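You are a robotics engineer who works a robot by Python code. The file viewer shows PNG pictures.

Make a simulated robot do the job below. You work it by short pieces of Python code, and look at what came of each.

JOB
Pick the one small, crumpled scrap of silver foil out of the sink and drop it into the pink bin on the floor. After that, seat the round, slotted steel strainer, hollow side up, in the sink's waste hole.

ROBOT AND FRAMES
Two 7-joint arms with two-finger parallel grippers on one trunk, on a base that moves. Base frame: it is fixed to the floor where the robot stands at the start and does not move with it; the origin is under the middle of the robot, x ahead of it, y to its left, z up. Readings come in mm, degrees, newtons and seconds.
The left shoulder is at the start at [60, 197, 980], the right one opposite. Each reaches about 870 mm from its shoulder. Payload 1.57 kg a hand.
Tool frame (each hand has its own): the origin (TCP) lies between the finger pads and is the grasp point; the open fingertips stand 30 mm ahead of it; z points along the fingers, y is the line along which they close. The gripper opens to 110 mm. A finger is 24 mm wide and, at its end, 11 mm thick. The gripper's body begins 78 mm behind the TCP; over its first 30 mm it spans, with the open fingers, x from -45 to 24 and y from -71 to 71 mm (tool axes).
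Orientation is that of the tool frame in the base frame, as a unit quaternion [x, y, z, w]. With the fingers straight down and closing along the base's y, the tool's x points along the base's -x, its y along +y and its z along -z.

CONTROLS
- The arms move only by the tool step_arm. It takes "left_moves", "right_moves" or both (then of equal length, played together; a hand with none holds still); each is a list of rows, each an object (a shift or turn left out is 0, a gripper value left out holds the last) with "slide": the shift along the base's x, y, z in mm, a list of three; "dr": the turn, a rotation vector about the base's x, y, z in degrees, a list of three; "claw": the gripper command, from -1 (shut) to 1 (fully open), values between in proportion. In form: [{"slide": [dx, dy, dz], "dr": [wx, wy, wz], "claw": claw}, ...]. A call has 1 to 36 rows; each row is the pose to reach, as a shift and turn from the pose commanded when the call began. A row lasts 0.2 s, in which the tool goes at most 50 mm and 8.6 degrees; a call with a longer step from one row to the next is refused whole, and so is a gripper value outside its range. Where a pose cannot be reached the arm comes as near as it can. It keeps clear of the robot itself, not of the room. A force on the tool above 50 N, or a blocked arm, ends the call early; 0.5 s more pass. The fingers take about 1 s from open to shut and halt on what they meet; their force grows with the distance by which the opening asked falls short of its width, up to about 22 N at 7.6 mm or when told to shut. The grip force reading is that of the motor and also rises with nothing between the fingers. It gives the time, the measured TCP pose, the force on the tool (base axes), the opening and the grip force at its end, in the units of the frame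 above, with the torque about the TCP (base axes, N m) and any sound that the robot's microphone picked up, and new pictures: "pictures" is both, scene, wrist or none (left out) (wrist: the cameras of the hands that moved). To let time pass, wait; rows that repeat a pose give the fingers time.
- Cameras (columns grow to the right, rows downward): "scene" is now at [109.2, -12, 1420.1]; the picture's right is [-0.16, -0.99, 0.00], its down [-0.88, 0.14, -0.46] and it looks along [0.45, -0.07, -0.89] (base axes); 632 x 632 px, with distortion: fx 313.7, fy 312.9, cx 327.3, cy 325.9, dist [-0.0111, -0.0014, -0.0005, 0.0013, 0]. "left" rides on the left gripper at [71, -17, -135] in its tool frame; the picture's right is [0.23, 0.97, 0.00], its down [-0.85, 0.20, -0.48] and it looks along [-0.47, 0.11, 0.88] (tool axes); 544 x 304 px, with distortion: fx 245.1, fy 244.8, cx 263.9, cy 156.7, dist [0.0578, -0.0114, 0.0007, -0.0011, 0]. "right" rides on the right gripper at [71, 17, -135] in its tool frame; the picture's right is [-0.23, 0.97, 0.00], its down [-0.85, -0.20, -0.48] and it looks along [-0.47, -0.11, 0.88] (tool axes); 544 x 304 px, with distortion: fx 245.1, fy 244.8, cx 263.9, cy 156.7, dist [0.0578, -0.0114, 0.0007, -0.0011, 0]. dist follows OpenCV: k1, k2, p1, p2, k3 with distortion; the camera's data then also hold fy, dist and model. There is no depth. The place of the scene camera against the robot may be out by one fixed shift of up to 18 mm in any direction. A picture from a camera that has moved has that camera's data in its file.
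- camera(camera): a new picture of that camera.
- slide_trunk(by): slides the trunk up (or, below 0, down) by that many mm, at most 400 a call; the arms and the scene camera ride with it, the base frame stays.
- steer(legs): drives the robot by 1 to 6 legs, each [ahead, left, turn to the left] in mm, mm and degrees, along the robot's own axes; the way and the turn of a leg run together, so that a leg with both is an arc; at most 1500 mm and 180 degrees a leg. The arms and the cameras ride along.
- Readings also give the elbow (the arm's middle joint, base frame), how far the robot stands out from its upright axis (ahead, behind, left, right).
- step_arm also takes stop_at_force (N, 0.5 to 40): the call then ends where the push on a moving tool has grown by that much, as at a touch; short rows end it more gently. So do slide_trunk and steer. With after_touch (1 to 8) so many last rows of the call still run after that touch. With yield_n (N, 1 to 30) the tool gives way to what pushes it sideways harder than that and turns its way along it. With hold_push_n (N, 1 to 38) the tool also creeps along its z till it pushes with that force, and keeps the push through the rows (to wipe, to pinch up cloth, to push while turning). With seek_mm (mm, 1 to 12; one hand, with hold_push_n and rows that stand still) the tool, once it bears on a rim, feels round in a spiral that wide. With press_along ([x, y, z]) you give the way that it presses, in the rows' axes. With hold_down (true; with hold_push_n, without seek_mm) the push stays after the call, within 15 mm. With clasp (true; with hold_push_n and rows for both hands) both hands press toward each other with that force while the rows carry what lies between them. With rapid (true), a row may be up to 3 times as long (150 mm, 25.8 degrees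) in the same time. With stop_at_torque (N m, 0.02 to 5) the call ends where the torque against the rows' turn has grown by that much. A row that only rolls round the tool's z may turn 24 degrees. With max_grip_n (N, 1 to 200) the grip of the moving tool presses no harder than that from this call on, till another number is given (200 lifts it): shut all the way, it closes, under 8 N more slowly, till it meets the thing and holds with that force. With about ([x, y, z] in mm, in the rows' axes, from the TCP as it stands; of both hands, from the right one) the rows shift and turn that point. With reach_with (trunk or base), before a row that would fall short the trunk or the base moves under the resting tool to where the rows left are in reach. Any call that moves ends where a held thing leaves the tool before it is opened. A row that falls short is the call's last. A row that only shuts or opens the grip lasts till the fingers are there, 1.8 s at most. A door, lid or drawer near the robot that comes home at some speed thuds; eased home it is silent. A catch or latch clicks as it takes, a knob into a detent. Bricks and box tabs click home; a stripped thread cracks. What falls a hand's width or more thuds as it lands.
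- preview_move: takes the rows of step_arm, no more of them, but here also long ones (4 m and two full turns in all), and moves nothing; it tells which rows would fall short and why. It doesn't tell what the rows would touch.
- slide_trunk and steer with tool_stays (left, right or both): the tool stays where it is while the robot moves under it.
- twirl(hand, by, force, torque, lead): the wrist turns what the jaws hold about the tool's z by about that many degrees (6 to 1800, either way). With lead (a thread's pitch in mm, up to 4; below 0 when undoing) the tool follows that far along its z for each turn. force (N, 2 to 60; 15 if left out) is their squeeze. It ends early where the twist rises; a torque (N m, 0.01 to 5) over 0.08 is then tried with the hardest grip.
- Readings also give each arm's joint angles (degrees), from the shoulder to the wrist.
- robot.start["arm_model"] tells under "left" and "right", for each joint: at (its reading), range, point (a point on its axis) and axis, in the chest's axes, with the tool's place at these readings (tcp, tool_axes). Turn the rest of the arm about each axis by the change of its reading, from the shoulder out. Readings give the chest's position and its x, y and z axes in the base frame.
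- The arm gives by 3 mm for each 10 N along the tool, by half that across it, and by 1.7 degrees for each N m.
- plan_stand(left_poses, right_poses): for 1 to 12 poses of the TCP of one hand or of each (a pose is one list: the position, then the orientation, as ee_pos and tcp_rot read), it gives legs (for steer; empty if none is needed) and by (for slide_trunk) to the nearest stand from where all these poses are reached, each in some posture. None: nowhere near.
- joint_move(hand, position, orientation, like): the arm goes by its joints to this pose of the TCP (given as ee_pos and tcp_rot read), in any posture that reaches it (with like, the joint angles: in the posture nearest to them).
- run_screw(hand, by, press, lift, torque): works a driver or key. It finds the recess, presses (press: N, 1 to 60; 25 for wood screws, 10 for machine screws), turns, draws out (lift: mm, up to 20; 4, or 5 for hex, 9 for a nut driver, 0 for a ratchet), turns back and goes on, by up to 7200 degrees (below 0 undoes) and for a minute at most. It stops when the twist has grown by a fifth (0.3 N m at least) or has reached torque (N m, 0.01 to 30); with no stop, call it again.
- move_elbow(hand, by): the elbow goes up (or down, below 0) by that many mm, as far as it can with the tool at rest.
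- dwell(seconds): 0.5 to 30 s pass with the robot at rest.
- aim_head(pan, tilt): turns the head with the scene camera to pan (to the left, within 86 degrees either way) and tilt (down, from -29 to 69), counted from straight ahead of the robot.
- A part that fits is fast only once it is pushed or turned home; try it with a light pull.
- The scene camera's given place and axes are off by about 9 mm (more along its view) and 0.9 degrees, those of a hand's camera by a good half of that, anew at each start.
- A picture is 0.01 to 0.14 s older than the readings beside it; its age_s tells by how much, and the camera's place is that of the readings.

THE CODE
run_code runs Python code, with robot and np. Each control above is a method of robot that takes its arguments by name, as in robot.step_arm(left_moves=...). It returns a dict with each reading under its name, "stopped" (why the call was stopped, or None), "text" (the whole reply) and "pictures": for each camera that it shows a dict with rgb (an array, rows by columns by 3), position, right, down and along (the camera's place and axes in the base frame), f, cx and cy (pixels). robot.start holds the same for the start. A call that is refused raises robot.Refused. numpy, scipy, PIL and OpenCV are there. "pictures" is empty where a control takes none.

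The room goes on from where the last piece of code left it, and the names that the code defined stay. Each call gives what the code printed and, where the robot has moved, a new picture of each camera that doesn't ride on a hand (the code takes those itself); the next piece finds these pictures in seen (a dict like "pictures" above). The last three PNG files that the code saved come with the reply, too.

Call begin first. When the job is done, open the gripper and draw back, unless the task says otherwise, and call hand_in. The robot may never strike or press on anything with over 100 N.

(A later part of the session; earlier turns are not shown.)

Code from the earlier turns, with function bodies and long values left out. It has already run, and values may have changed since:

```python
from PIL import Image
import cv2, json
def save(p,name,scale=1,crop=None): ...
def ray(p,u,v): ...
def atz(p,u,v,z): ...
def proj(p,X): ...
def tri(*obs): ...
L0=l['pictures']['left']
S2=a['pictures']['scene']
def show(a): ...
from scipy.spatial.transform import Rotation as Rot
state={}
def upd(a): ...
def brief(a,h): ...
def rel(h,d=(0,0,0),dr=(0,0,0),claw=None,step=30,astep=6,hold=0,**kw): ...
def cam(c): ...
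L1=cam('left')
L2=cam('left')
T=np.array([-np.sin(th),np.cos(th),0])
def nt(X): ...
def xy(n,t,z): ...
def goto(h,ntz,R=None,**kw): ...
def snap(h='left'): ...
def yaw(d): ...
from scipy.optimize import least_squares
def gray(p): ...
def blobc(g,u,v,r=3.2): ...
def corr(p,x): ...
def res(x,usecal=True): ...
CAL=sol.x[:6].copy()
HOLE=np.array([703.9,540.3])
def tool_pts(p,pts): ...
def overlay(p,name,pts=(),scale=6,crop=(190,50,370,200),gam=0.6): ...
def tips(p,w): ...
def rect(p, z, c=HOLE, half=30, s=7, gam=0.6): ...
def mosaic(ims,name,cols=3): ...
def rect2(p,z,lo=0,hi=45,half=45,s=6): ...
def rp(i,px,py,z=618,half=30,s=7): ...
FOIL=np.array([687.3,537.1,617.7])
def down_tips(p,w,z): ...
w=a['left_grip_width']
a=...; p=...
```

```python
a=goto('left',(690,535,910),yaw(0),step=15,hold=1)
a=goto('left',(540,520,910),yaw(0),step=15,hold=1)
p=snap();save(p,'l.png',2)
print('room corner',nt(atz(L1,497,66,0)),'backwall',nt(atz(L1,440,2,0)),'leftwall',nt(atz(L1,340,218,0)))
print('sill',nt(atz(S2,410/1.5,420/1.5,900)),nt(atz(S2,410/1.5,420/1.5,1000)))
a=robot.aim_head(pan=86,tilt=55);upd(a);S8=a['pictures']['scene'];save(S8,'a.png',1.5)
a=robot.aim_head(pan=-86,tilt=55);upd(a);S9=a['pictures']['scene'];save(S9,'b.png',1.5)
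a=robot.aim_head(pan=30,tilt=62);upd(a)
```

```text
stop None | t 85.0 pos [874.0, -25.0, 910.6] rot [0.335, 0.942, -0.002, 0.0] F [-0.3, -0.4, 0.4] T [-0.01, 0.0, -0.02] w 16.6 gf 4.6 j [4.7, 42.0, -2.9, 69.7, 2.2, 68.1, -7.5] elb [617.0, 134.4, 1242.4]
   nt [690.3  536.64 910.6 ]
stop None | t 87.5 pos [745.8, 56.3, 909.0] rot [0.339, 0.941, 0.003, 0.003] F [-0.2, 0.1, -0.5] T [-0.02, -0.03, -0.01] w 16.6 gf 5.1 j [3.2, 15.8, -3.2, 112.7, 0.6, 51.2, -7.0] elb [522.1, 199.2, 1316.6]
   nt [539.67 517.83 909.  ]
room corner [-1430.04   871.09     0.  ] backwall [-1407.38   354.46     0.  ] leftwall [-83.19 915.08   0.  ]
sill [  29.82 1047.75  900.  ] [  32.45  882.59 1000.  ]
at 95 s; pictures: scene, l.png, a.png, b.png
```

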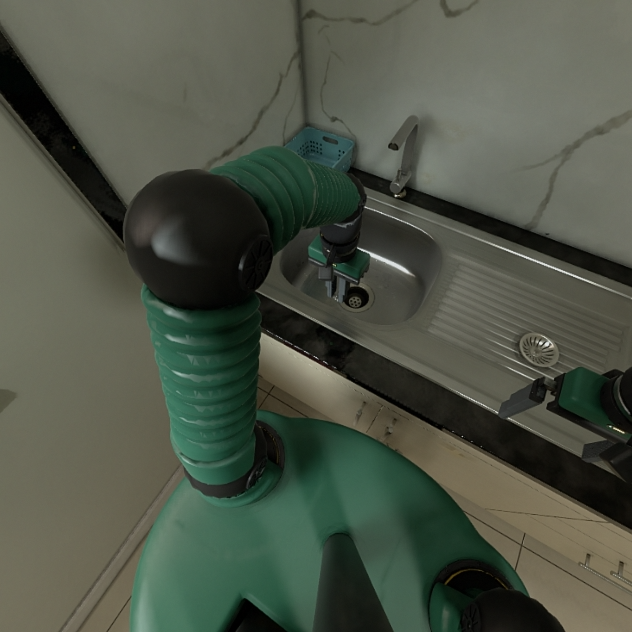

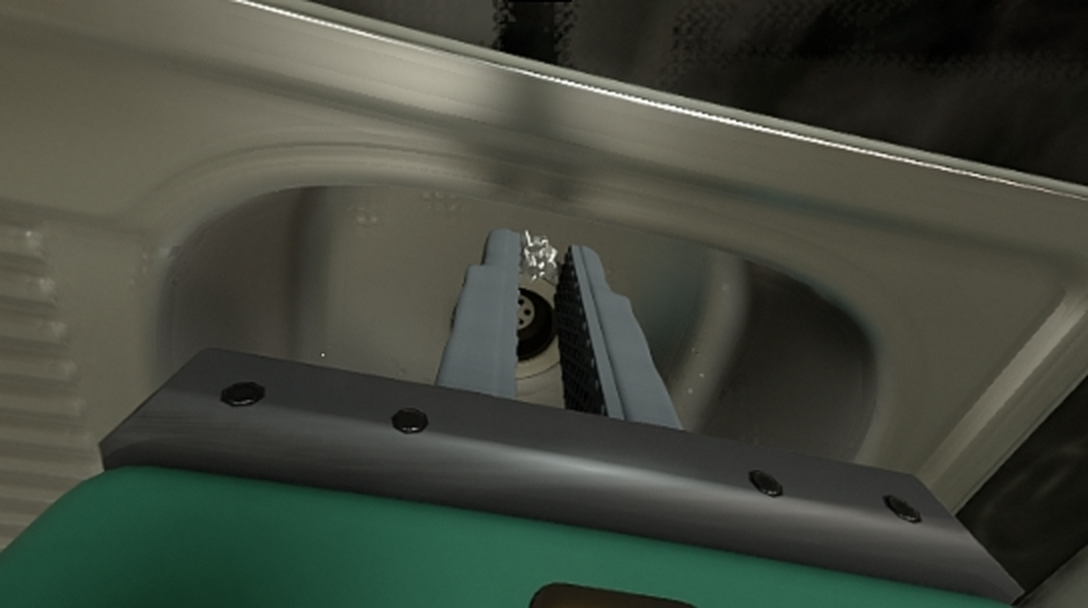

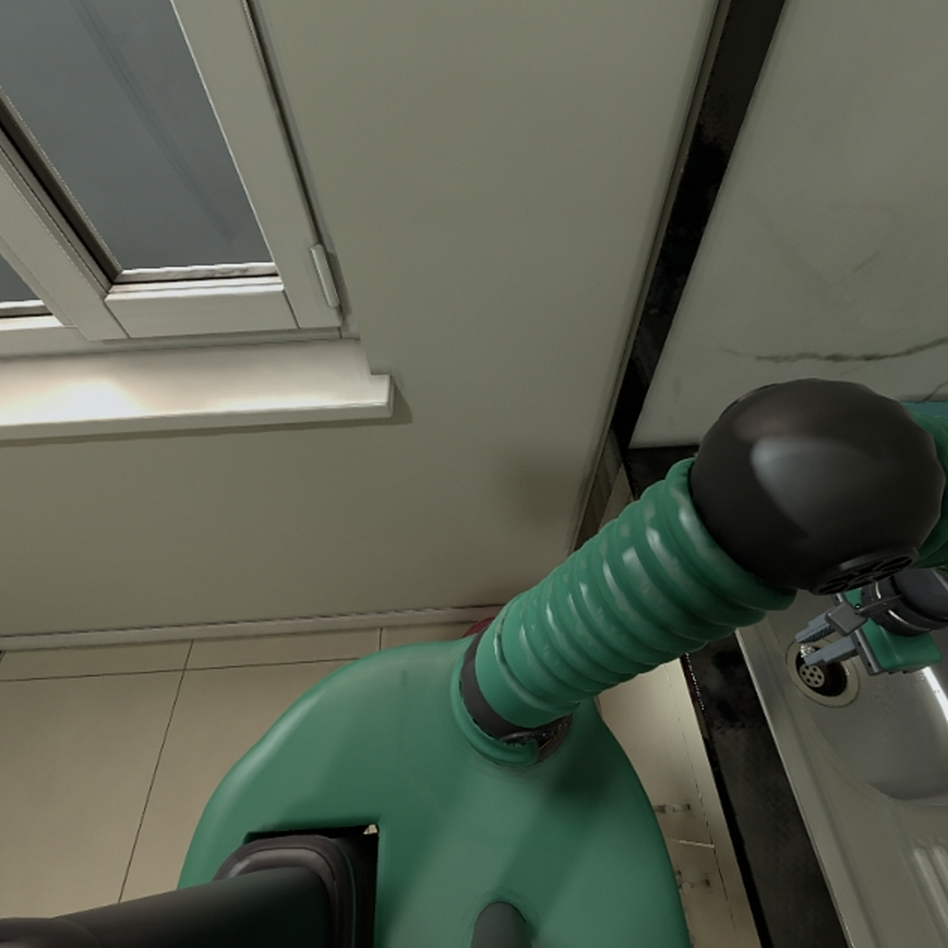

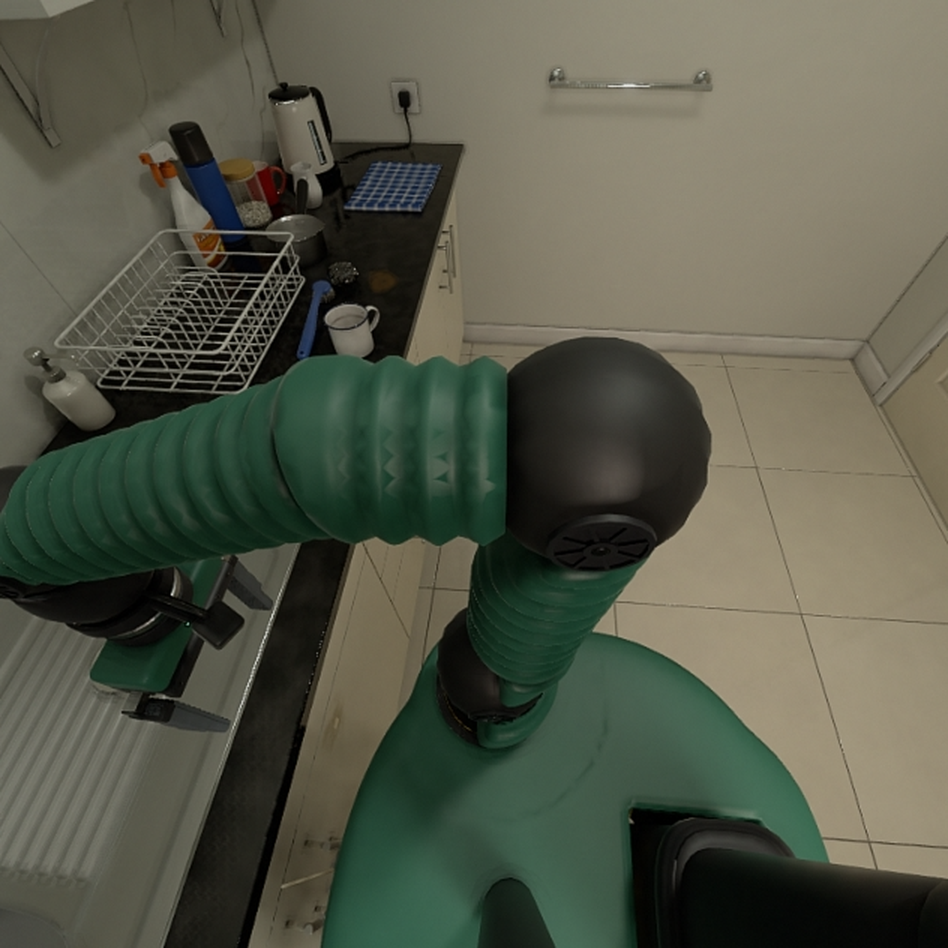

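```python
a=robot.steer(legs=[[-370,0,0]]);upd(a);print(a['stopped'],a['robot x, y, heading'],nt(list(a['robot x, y, heading'][:2])+[0]),a['stands out']);brief(a,'left');print(nt(a['left_ee_pos']))
S10=a['pictures']['scene']
B1=snap();save(B1,'l.png',2)
```

```text
None [-33.6, 382.1, -39.1] [-268.97  273.47    0.  ] [486.0, 318.0, 305.0, 306.0]
stop None | t 96.9 pos [460.0, 290.1, 910.3] rot [0.339, 0.941, 0.003, 0.004] F [-0.5, 0.4, -0.3] T [-0.02, -0.03, 0.01] w 16.6 gf 4.6 j [3.2, 16.0, -3.2, 112.4, 0.6, 51.3, -7.0] elb [236.7, 431.3, 1318.3]
[170.42 516.44 910.3 ]
at 97 s; pictures: scene, l.png
```

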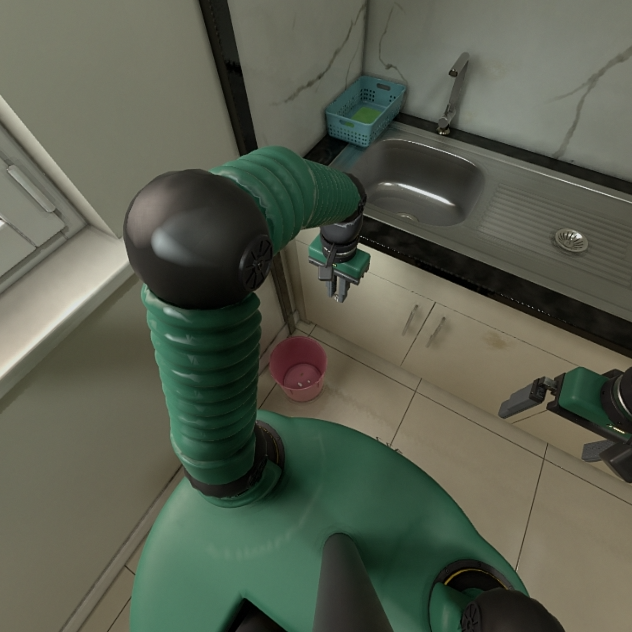

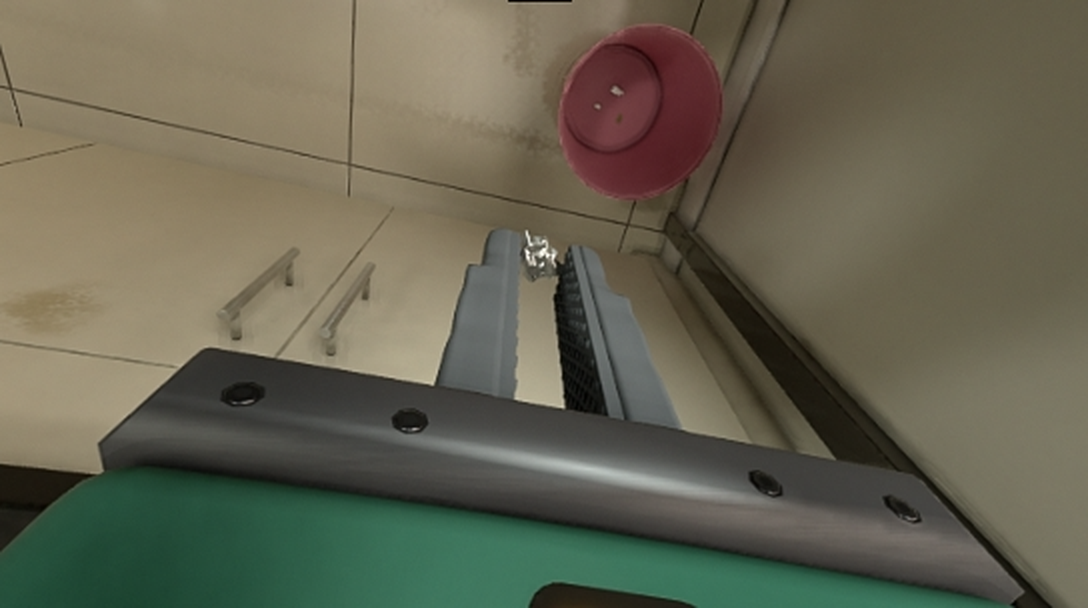

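```python
def pinkmask(p):
    g=np.asarray(p['rgb']).astype(float);return ((g[...,0]>1.45*g[...,1])&(g[...,0]>50)).astype(np.uint8)
rimobs=[(B1,[(279.5,58),(290,27),(325,12),(350,22),(361,50),(349,84),(320,99.5),(292,87)]),(L2,[(288,97),(300,120),(320,126),(340,113),(347,92),(338,74),(320,69),(298,78)]),(L0,[(296,122),(336,85),(377,122),(333,160)])]
def rr(x):
    r=[]
    for p,pts in rimobs:
        for u,v in pts: r.append(np.linalg.norm(nt(atz(corr(p,CAL),u,v,x[2]))[:2]-x[:2])-x[3])
    return r
s_=least_squares(rr,[165,660,300,110]);print(s_.x,np.abs(s_.fun).max())
a=goto('left',(s_.x[0],s_.x[1]-20,760),yaw(0),step=15,hold=1)
B2=snap();save(B2,'l.png',2)
```

```text
[159.62 686.42 253.6  120.18] 8.52370075753636
stop None | t 100.4 pos [549.6, 412.9, 757.8] rot [0.339, 0.941, 0.001, -0.001] F [-0.1, -0.4, -0.4] T [-0.01, -0.03, -0.01] w 16.6 gf 4.6 j [24.3, 39.6, -3.8, 108.4, 4.3, 32.1, -31.2] elb [356.2, 443.9, 1244.9]
   nt [161.45 668.19 757.8 ]
at 100 s; pictures: scene, l.png
```

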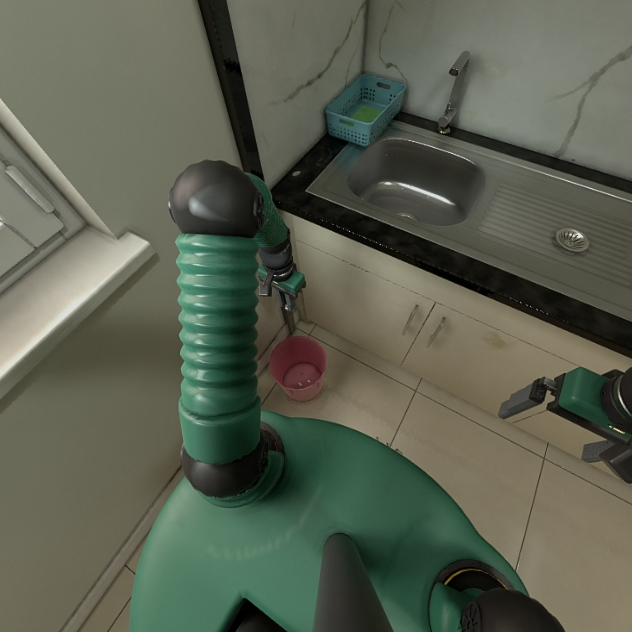

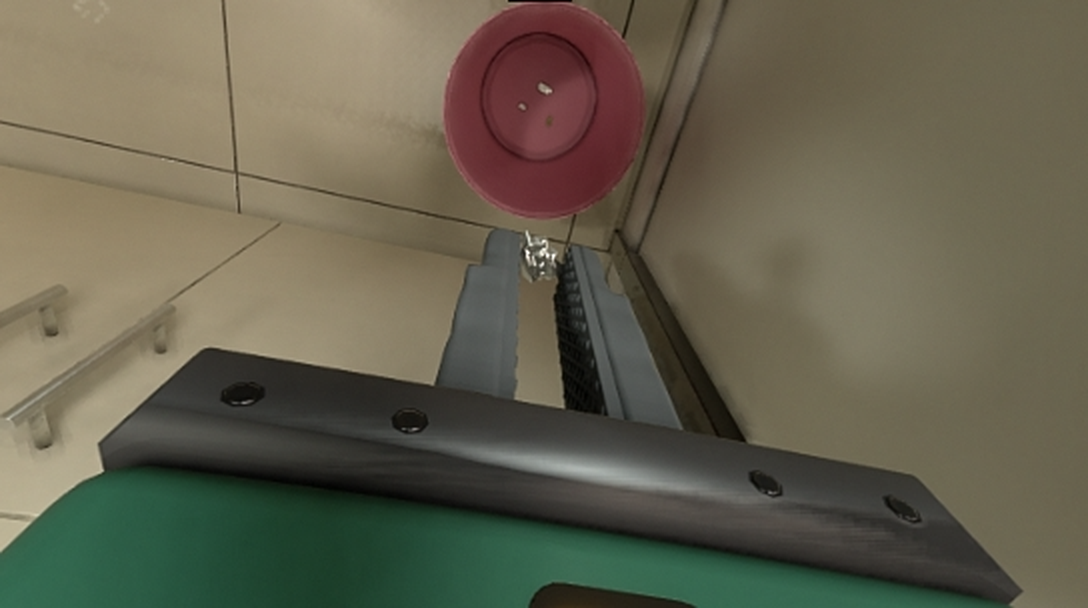

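```python
a=robot.slide_trunk(by=-200);upd(a);brief(a,'left');print(a['stands out'],a['chest position'],a['right_ee_pos'])
d=xy(160,682,230)-np.array(state['left_ee_pos'])
print(robot.preview_move(left_moves=[{'slide':(d*k).tolist()} for k in(0.33,0.66,1)])['text'])
a=goto('left',(160,682,420),yaw(0),step=15,hold=1)
B3=snap();save(B3,'l.png',2)
```

```text
stop None | t 103.4 pos [549.1, 412.1, 558.4] rot [0.34, 0.941, 0.002, -0.001] F [-0.5, 1.0, 0.2] T [0.02, 0.02, 0.02] w 16.6 gf 4.9 j [24.3, 39.7, -3.8, 108.4, 4.3, 32.1, -31.2] elb [355.3, 442.7, 1044.6]
[489.0, 318.0, 447.0, 306.0] [-30.2, 385.1, 830.5] [103.3, 39.3, 823.8]
every row is in reach
stop None | t 105.9 pos [557.8, 425.7, 420.0] rot [0.337, 0.942, -0.001, 0.001] F [0.0, -0.8, 0.7] T [0.0, -0.04, 0.01] w 16.6 gf 5.0 j [28.2, 61.8, -1.5, 99.4, 4.7, 18.7, -33.4] elb [424.9, 444.9, 945.1]
   nt [159.63 683.29 420.  ]
at 106 s; pictures: scene, l.png
```

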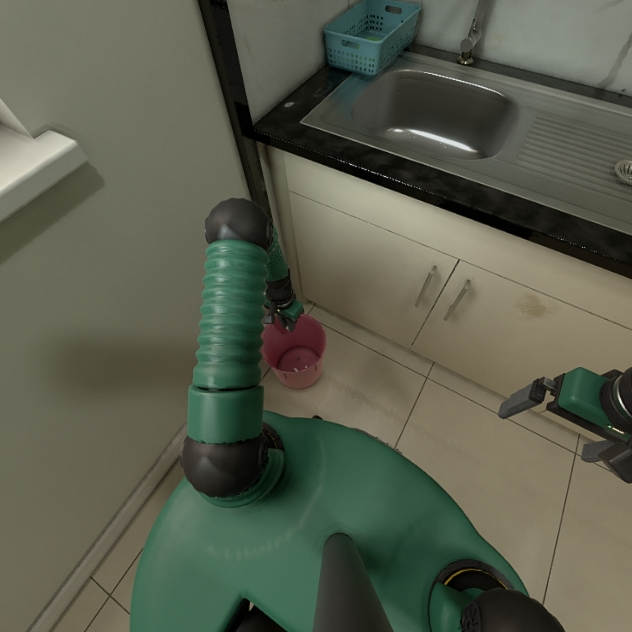

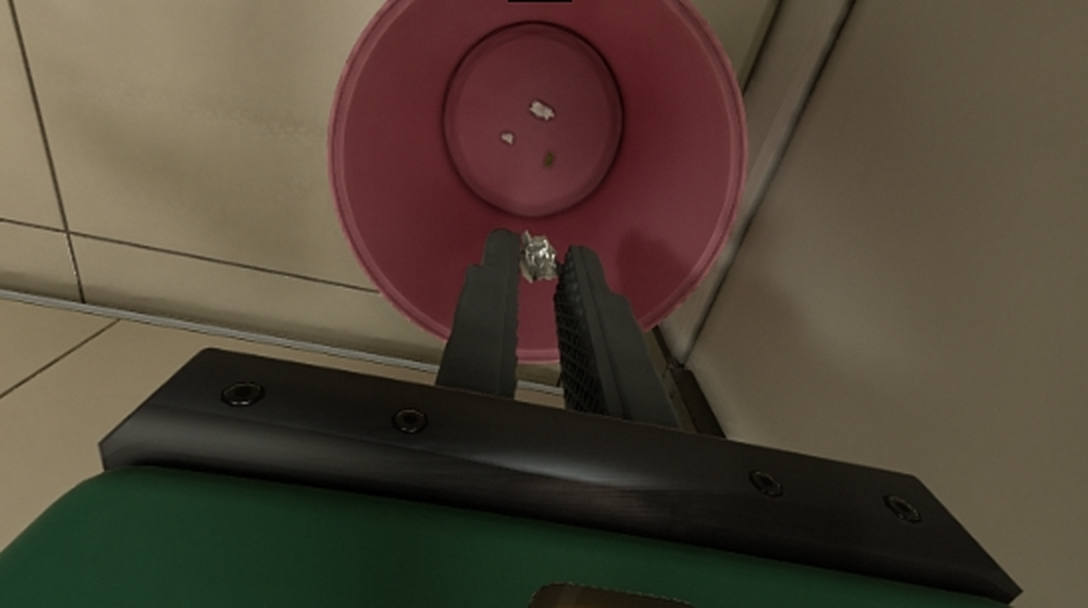

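```python
rimobs=[(B2,[(222,55),(233,25),(272,0.5),(308,20),(322,58),(307,94),(270,109),(235,92)]),(B3,[(164,80),(172,35),(192,0),(345,0),(368,45),(373,80),(360,130),(330,161),(270,181),(215,165),(180,130)])]
s_=least_squares(rr,[165,660,300,110]);print(s_.x,np.abs(s_.fun).max())
assert abs(s_.x[0]-160)<25 and abs(s_.x[1]-682)<25
zb=s_.x[2]
a=goto('left',(s_.x[0],s_.x[1],zb-15),yaw(0),step=10,hold=2,stop_at_force=6)
B4=snap();save(B4,'l.png',2)
```

```text
[163.1  687.06 270.69 117.1 ] 4.247710314905902
stop None | t 113.0 pos [562.5, 425.5, 256.9] rot [0.337, 0.942, -0.001, 0.001] F [0.0, -0.4, -0.9] T [-0.01, 0.02, -0.01] w 16.6 gf 4.7 j [28.9, 91.1, -1.0, 73.0, 4.1, 15.8, -32.9] elb [446.1, 443.4, 790.9]
   nt [163.39 686.12 256.9 ]
at 113 s; pictures: scene, l.png
```

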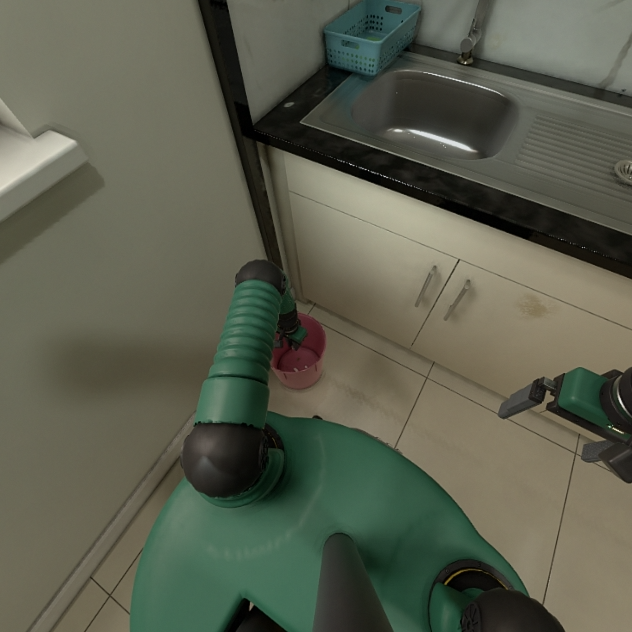

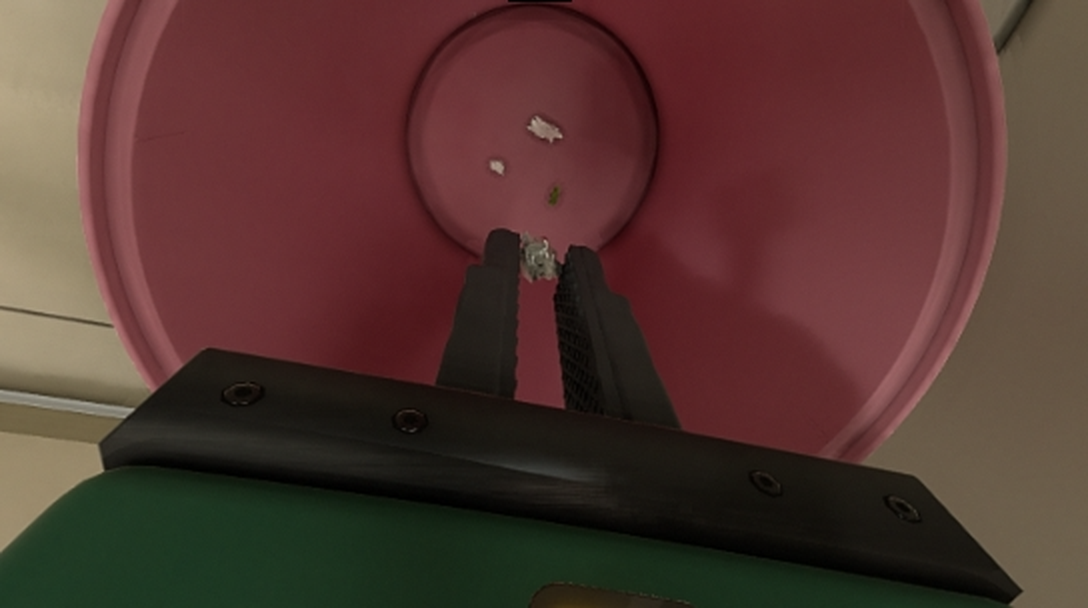

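```python
a=rel('left',(0,0,0),claw=-0.1,hold=8);print(a['text'][-300:])
B5=snap();save(B5,'l.png',2)
```

```text
stop None | t 115.4 pos [562.7, 425.6, 256.7] rot [0.337, 0.942, -0.001, 0.0] F [0.8, 0.2, 0.7] T [-0.04, -0.02, -0.03] w 50.0 gf 0.0 j [28.9, 91.2, -1.0, 72.8, 4.1, 16.0, -32.9] elb [446.1, 443.4, 790.9]
]
trunk travel left (down, up): [-325.0, 665.0]
robot x, y, heading: [-33.5, 382.0, -39.1]
stands out: [488.0, 317.0, 465.0, 306.0]
chest position: [-30.0, 385.1, 830.5]
chest axes: [[0.7737, -0.6336, -0.0017], [0.6336, 0.7737, -0.001], [0.002, -0.0003, 1.0]]
head pan, tilt: [30.1, 62.1]
heard: thud
at 115 s; pictures: scene, l.png
```

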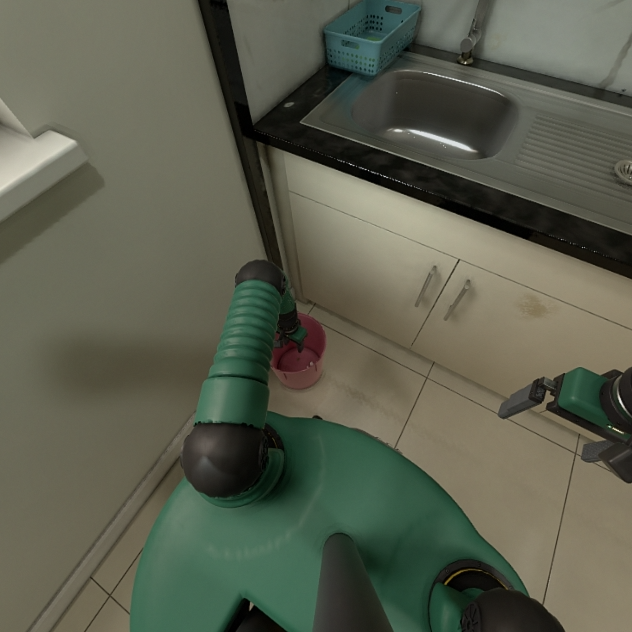

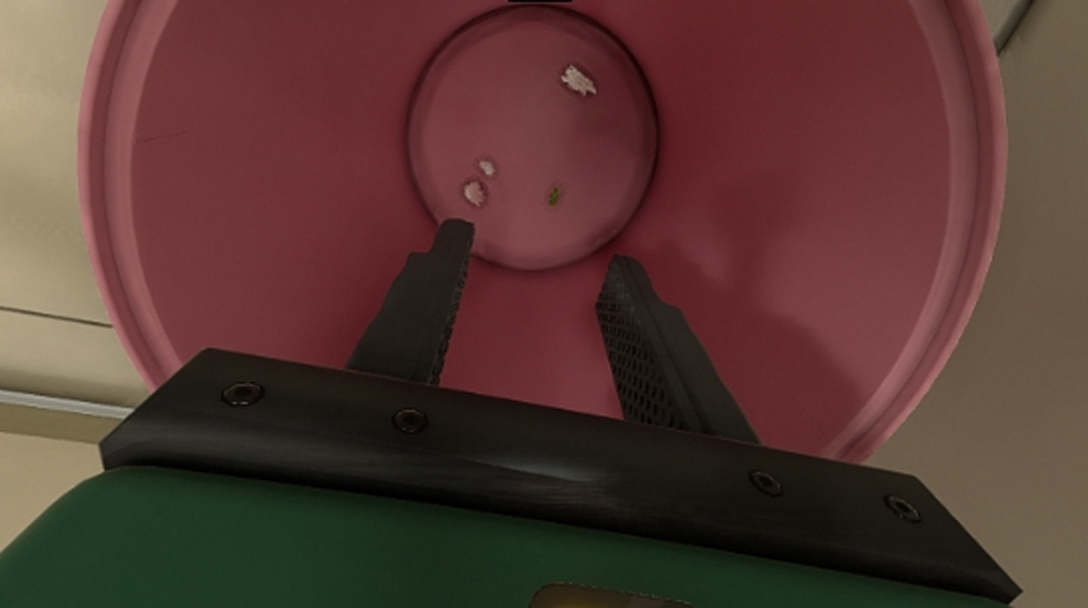

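```python
A=atz(corr(B4,CAL),272.5,64,12);B=atz(corr(B5,CAL),289,40,12);print(np.linalg.norm(A-B))
Image.fromarray(np.hstack([cv2.resize(np.asarray(q['rgb'])[0:140,200:335],None,fx=5,fy=5,interpolation=cv2.INTER_CUBIC) for q in(B4,B5)])).save('a.png')
a=rel('left',(0,0,200),step=20)
a=goto('left',(150,560,620),yaw(0),step=25)
a=robot.slide_trunk(by=220);upd(a);brief(a,'left')
a=goto('left',(150,480,1000),yaw(0),step=25,claw=1,max_grip_n=200)
print(a['chest position'],nt(a['right_ee_pos']))
```

```text
38.35265524073937
stop None | t 117.9 pos [562.8, 427.0, 454.8] rot [0.336, 0.942, -0.002, 0.0] F [-0.2, -0.3, 0.0] T [0.0, 0.02, 0.01] w 50.0 gf 0.1 j [28.7, 56.5, -1.2, 101.1, 3.1, 22.3, -32.3] elb [412.4, 450.0, 971.8]
stop None | t 120.2 pos [471.3, 333.9, 619.9] rot [0.336, 0.942, 0.0, 0.001] F [0.3, 0.3, 0.8] T [0.01, 0.0, 0.01] w 50.0 gf 0.0 j [7.8, 24.7, -6.0, 119.9, 4.5, 35.4, -16.9] elb [279.6, 418.5, 1094.4]
   nt [151.28 557.43 619.9 ]
stop None | t 123.4 pos [472.3, 334.9, 839.9] rot [0.34, 0.94, -0.001, 0.0] F [0.3, 0.0, 0.1] T [-0.02, -0.01, -0.01] w 50.0 gf 0.0 j [7.7, 24.7, -6.2, 120.0, 4.6, 35.5, -17.6] elb [279.5, 415.9, 1314.6]
stop None | t 126.1 pos [421.5, 274.9, 1000.2] rot [0.337, 0.942, 0.0, 0.0] F [1.0, 0.7, -0.6] T [0.01, 0.0, -0.02] w 109.8 gf 0.0 j [-2.8, 6.0, -3.9, 111.0, 0.5, 63.0, -1.4] elb [186.4, 456.5, 1351.9]
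   nt [ 150.38  480.23 1000.2 ]
[-30.9, 384.2, 1047.1] [  53.88   96.25 1043.3 ]
at 126 s; pictures: scene, a.png
```

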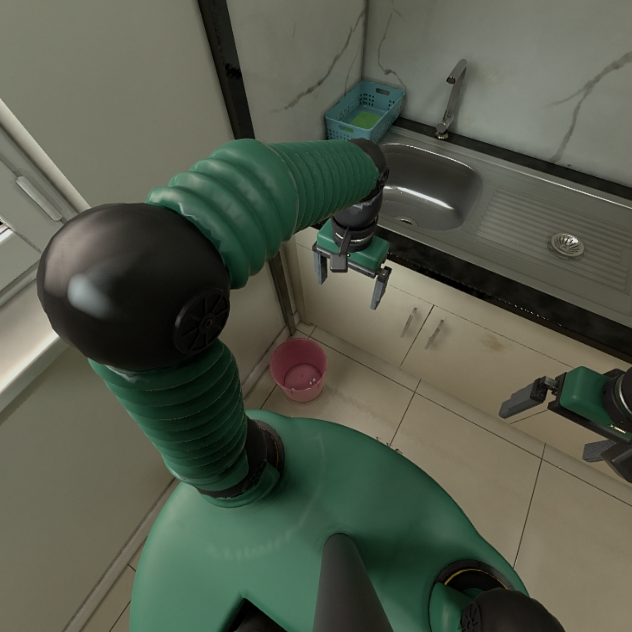

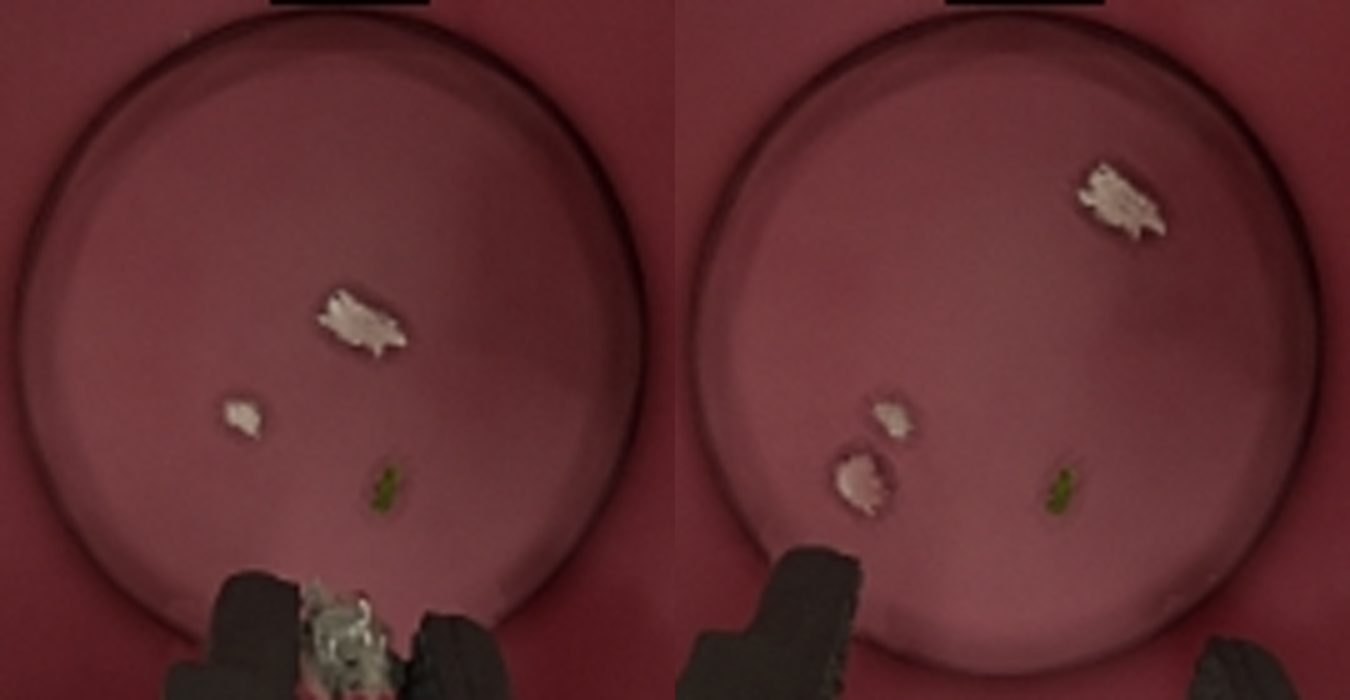

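```python
print(nt(list(state['robot x, y, heading'][:2])+[0]),state['robot x, y, heading'])
a=robot.steer(legs=[[100,-290,-0.3],[245,0,0]]);upd(a);print(a['stopped'],a['robot x, y, heading'],nt(list(a['robot x, y, heading'][:2])+[0]),a['stands out']);brief(a,'left');print(nt(a['left_ee_pos']))
a=robot.aim_head(pan=5,tilt=50);upd(a)
C1=snap();save(C1,'l.png',2)
```

```text
[-268.83  273.45    0.  ] [-33.5, 382.0, -39.1]
None [50.5, -53.9, -39.7] [73.25 -9.47  0.  ] [465.0, 332.0, 308.0, 303.0]
stop None | t 130.2 pos [499.3, -171.9, 1002.2] rot [0.34, 0.94, 0.003, 0.0] F [0.2, 0.4, -0.5] T [0.02, -0.04, -0.01] w 109.8 gf 0.0 j [-3.0, 6.1, -3.9, 110.8, 0.1, 63.3, -1.1] elb [273.1, 8.8, 1352.6]
[ 494.61  184.95 1002.2 ]
at 132 s; pictures: scene, l.png
```

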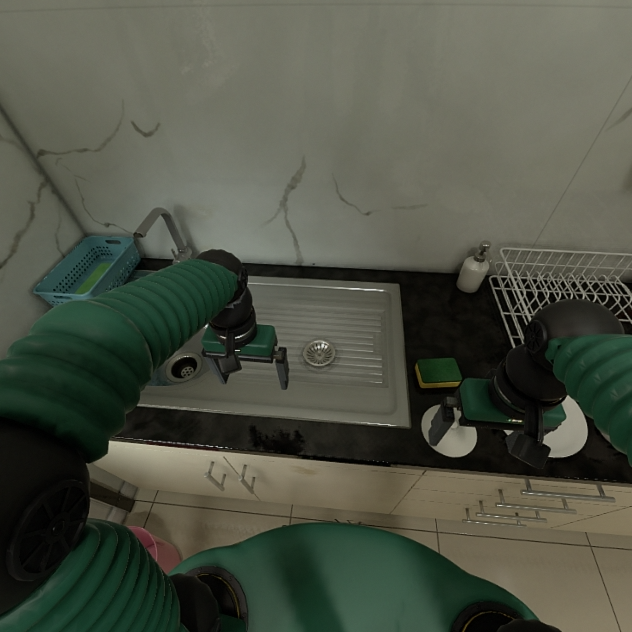

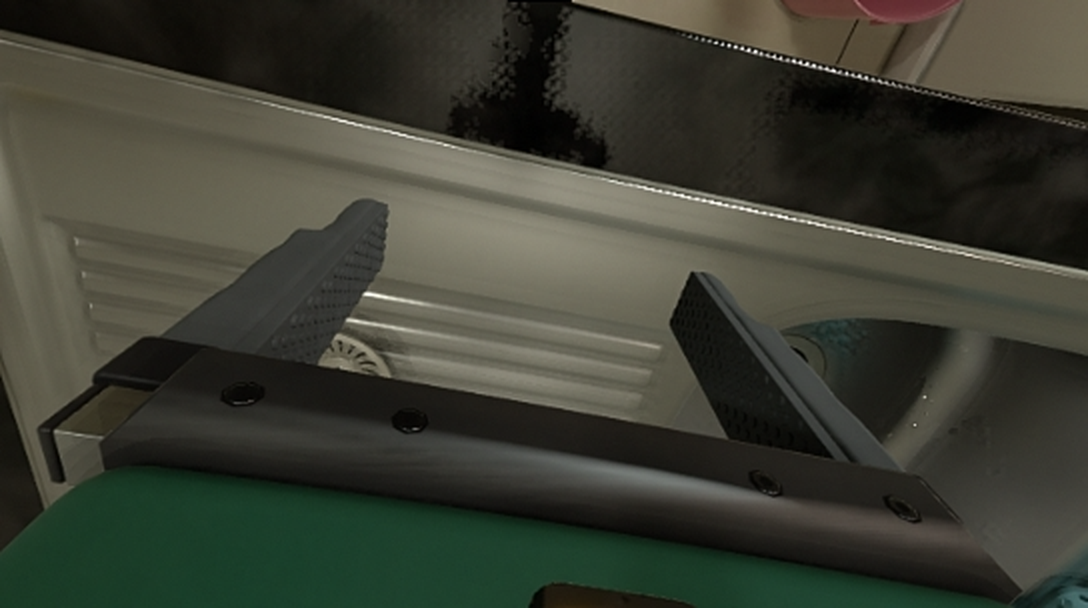

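```python
sv=[]
for ntz,y in [((600,80,940),0),((660,80,920),0),((660,125,920),0),((660,35,920),0),((690,80,915),30),((670,80,915),-30)]:
    a=goto('left',ntz,yaw(y),step=20,hold=2)
    sv.append(snap())
ims=[np.asarray(v['rgb']) for v in sv]
Image.fromarray(np.vstack([np.hstack(ims[0:2]),np.hstack(ims[2:4]),np.hstack(ims[4:6])])).save('a.png')
save(sv[1],'b.png',6,(190,40,370,200))
save(sv[0],'c.png',6,(190,80,370,220))
```

```text
stop None | t 133.9 pos [514.3, -319.9, 940.3] rot [0.34, 0.941, 0.0, -0.001] F [0.7, 0.4, 0.2] T [-0.01, 0.02, -0.01] w 109.8 gf 0.1 j [-11.8, 30.0, 0.3, 88.0, -0.1, 62.0, 12.2] elb [335.4, -90.5, 1297.3]
   nt [600.33  80.29 940.3 ]
stop None | t 135.3 pos [559.6, -358.8, 922.9] rot [0.335, 0.942, 0.001, 0.002] F [-0.6, -0.2, -0.4] T [0.01, -0.01, 0.0] w 109.8 gf 0.1 j [-10.9, 42.1, 0.0, 70.9, -0.1, 66.7, 11.4] elb [367.6, -124.5, 1256.1]
   nt [660.03  79.09 922.9 ]
stop None | t 136.5 pos [586.8, -324.5, 916.8] rot [0.34, 0.94, 0.0, 0.001] F [0.4, -0.1, 0.6] T [0.05, 0.01, 0.01] w 109.8 gf 0.1 j [-6.3, 40.9, -0.2, 73.8, 0.1, 65.1, 6.0] elb [382.4, -109.4, 1259.1]
   nt [659.2  122.86 916.8 ]
stop None | t 138.1 pos [533.6, -391.7, 921.2] rot [0.337, 0.942, 0.001, 0.0] F [-0.8, -0.5, 0.4] T [-0.03, 0.01, 0.0] w 109.8 gf 0.0 j [-15.0, 44.5, 0.4, 66.6, -0.3, 68.8, 15.8] elb [356.5, -143.4, 1246.2]
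   nt [660.89  37.17 921.2 ]
stop None | t 139.7 pos [583.9, -376.8, 913.8] rot [0.081, 0.997, -0.002, -0.002] F [1.0, 0.2, 0.2] T [-0.02, 0.01, -0.04] w 109.8 gf 0.0 j [-12.9, 49.4, -5.7, 59.2, 4.9, 71.5, 38.0] elb [378.3, -145.4, 1223.0]
   nt [690.23  80.66 913.8 ]
stop None | t 142.3 pos [567.9, -364.1, 914.7] rot [0.573, 0.819, -0.002, 0.003] F [0.5, 0.5, 0.2] T [0.03, 0.01, 0.01] w 109.8 gf 0.0 j [-6.8, 44.5, 6.5, 68.1, -4.8, 67.3, -16.9] elb [383.5, -124.8, 1243.4]
   nt [669.8   80.28 914.7 ]
at 142 s; pictures: scene, a.png, b.png, c.png
```

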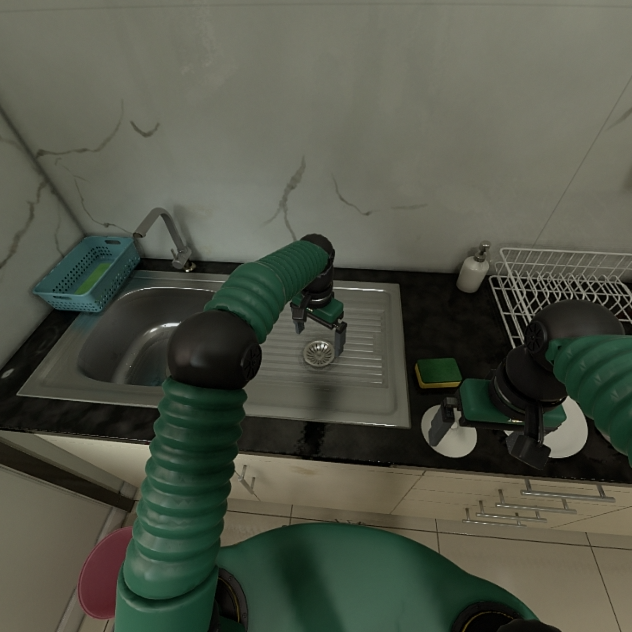

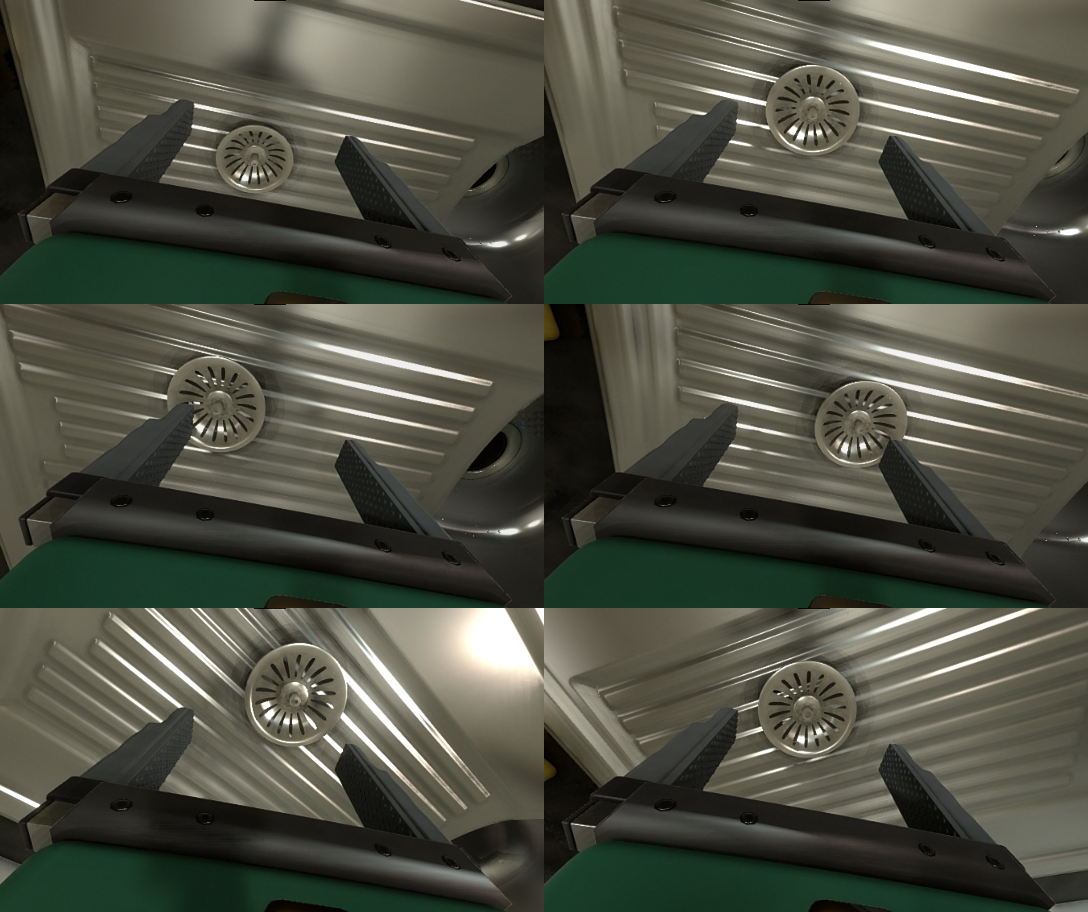

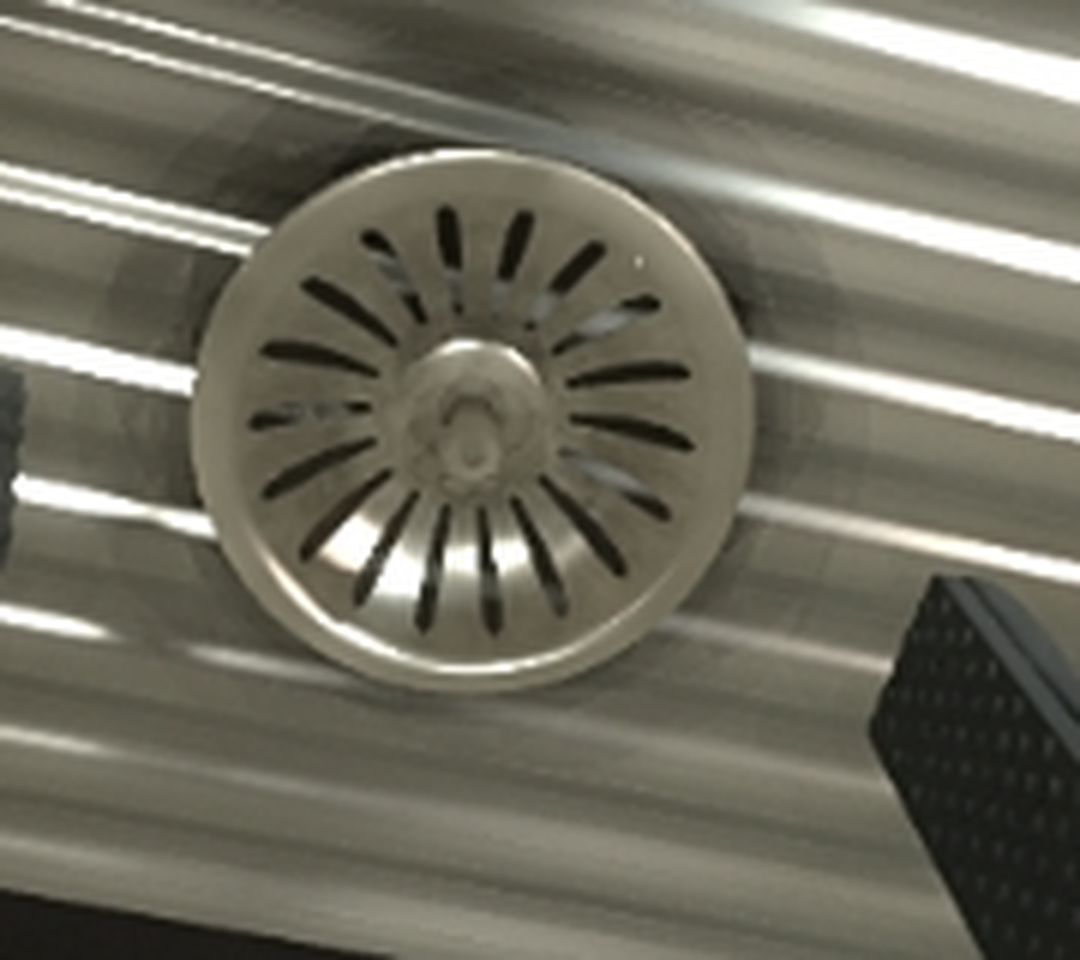

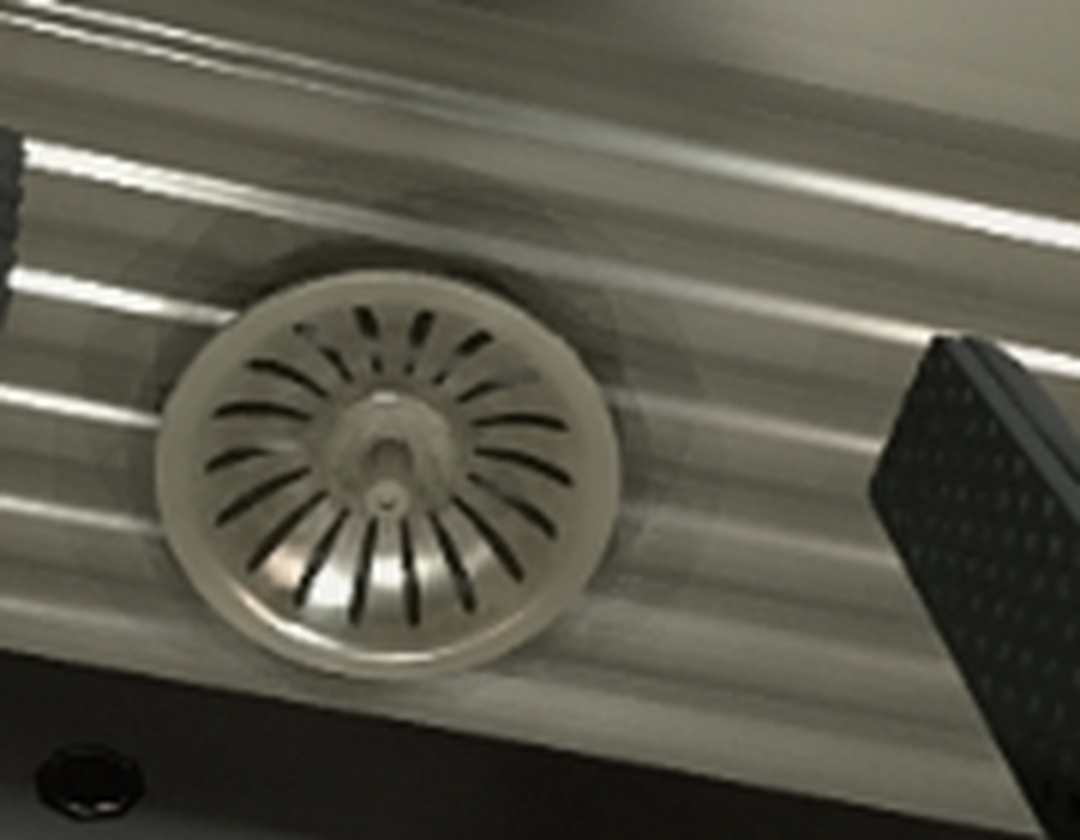

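```python
def tilt(deg,y=0): return Rot.from_rotvec(-T*deg,degrees=True)*yaw(y)
a=goto('left',(600,72,930),yaw(0),step=20)
a=goto('left',(595,72,885),tilt(42),step=15,astep=4,hold=2)
p=snap();sv.append(p);save(p,'a.png',2);save(p,'b.png',6,(180,70,360,210))
```

```text
stop None | t 144.1 pos [509.1, -326.1, 930.7] rot [0.333, 0.943, -0.001, -0.004] F [-0.4, 0.2, -0.7] T [-0.02, -0.01, -0.01] w 109.8 gf 0.1 j [-12.5, 31.0, 0.5, 88.1, 0.0, 61.1, 13.7] elb [335.7, -94.4, 1294.6]
   nt [600.26  72.2  930.7 ]
stop None | t 148.4 pos [504.4, -324.3, 885.9] rot [0.317, 0.878, -0.117, 0.339] F [0.3, -0.5, 0.0] T [-0.02, -0.03, 0.05] w 109.8 gf 0.1 j [-0.9, 22.3, 21.5, 131.6, -123.3, 24.7, 136.1] elb [321.0, -53.8, 1322.2]
   nt [595.49  70.6  885.9 ]
at 148 s; pictures: scene, a.png, b.png
```

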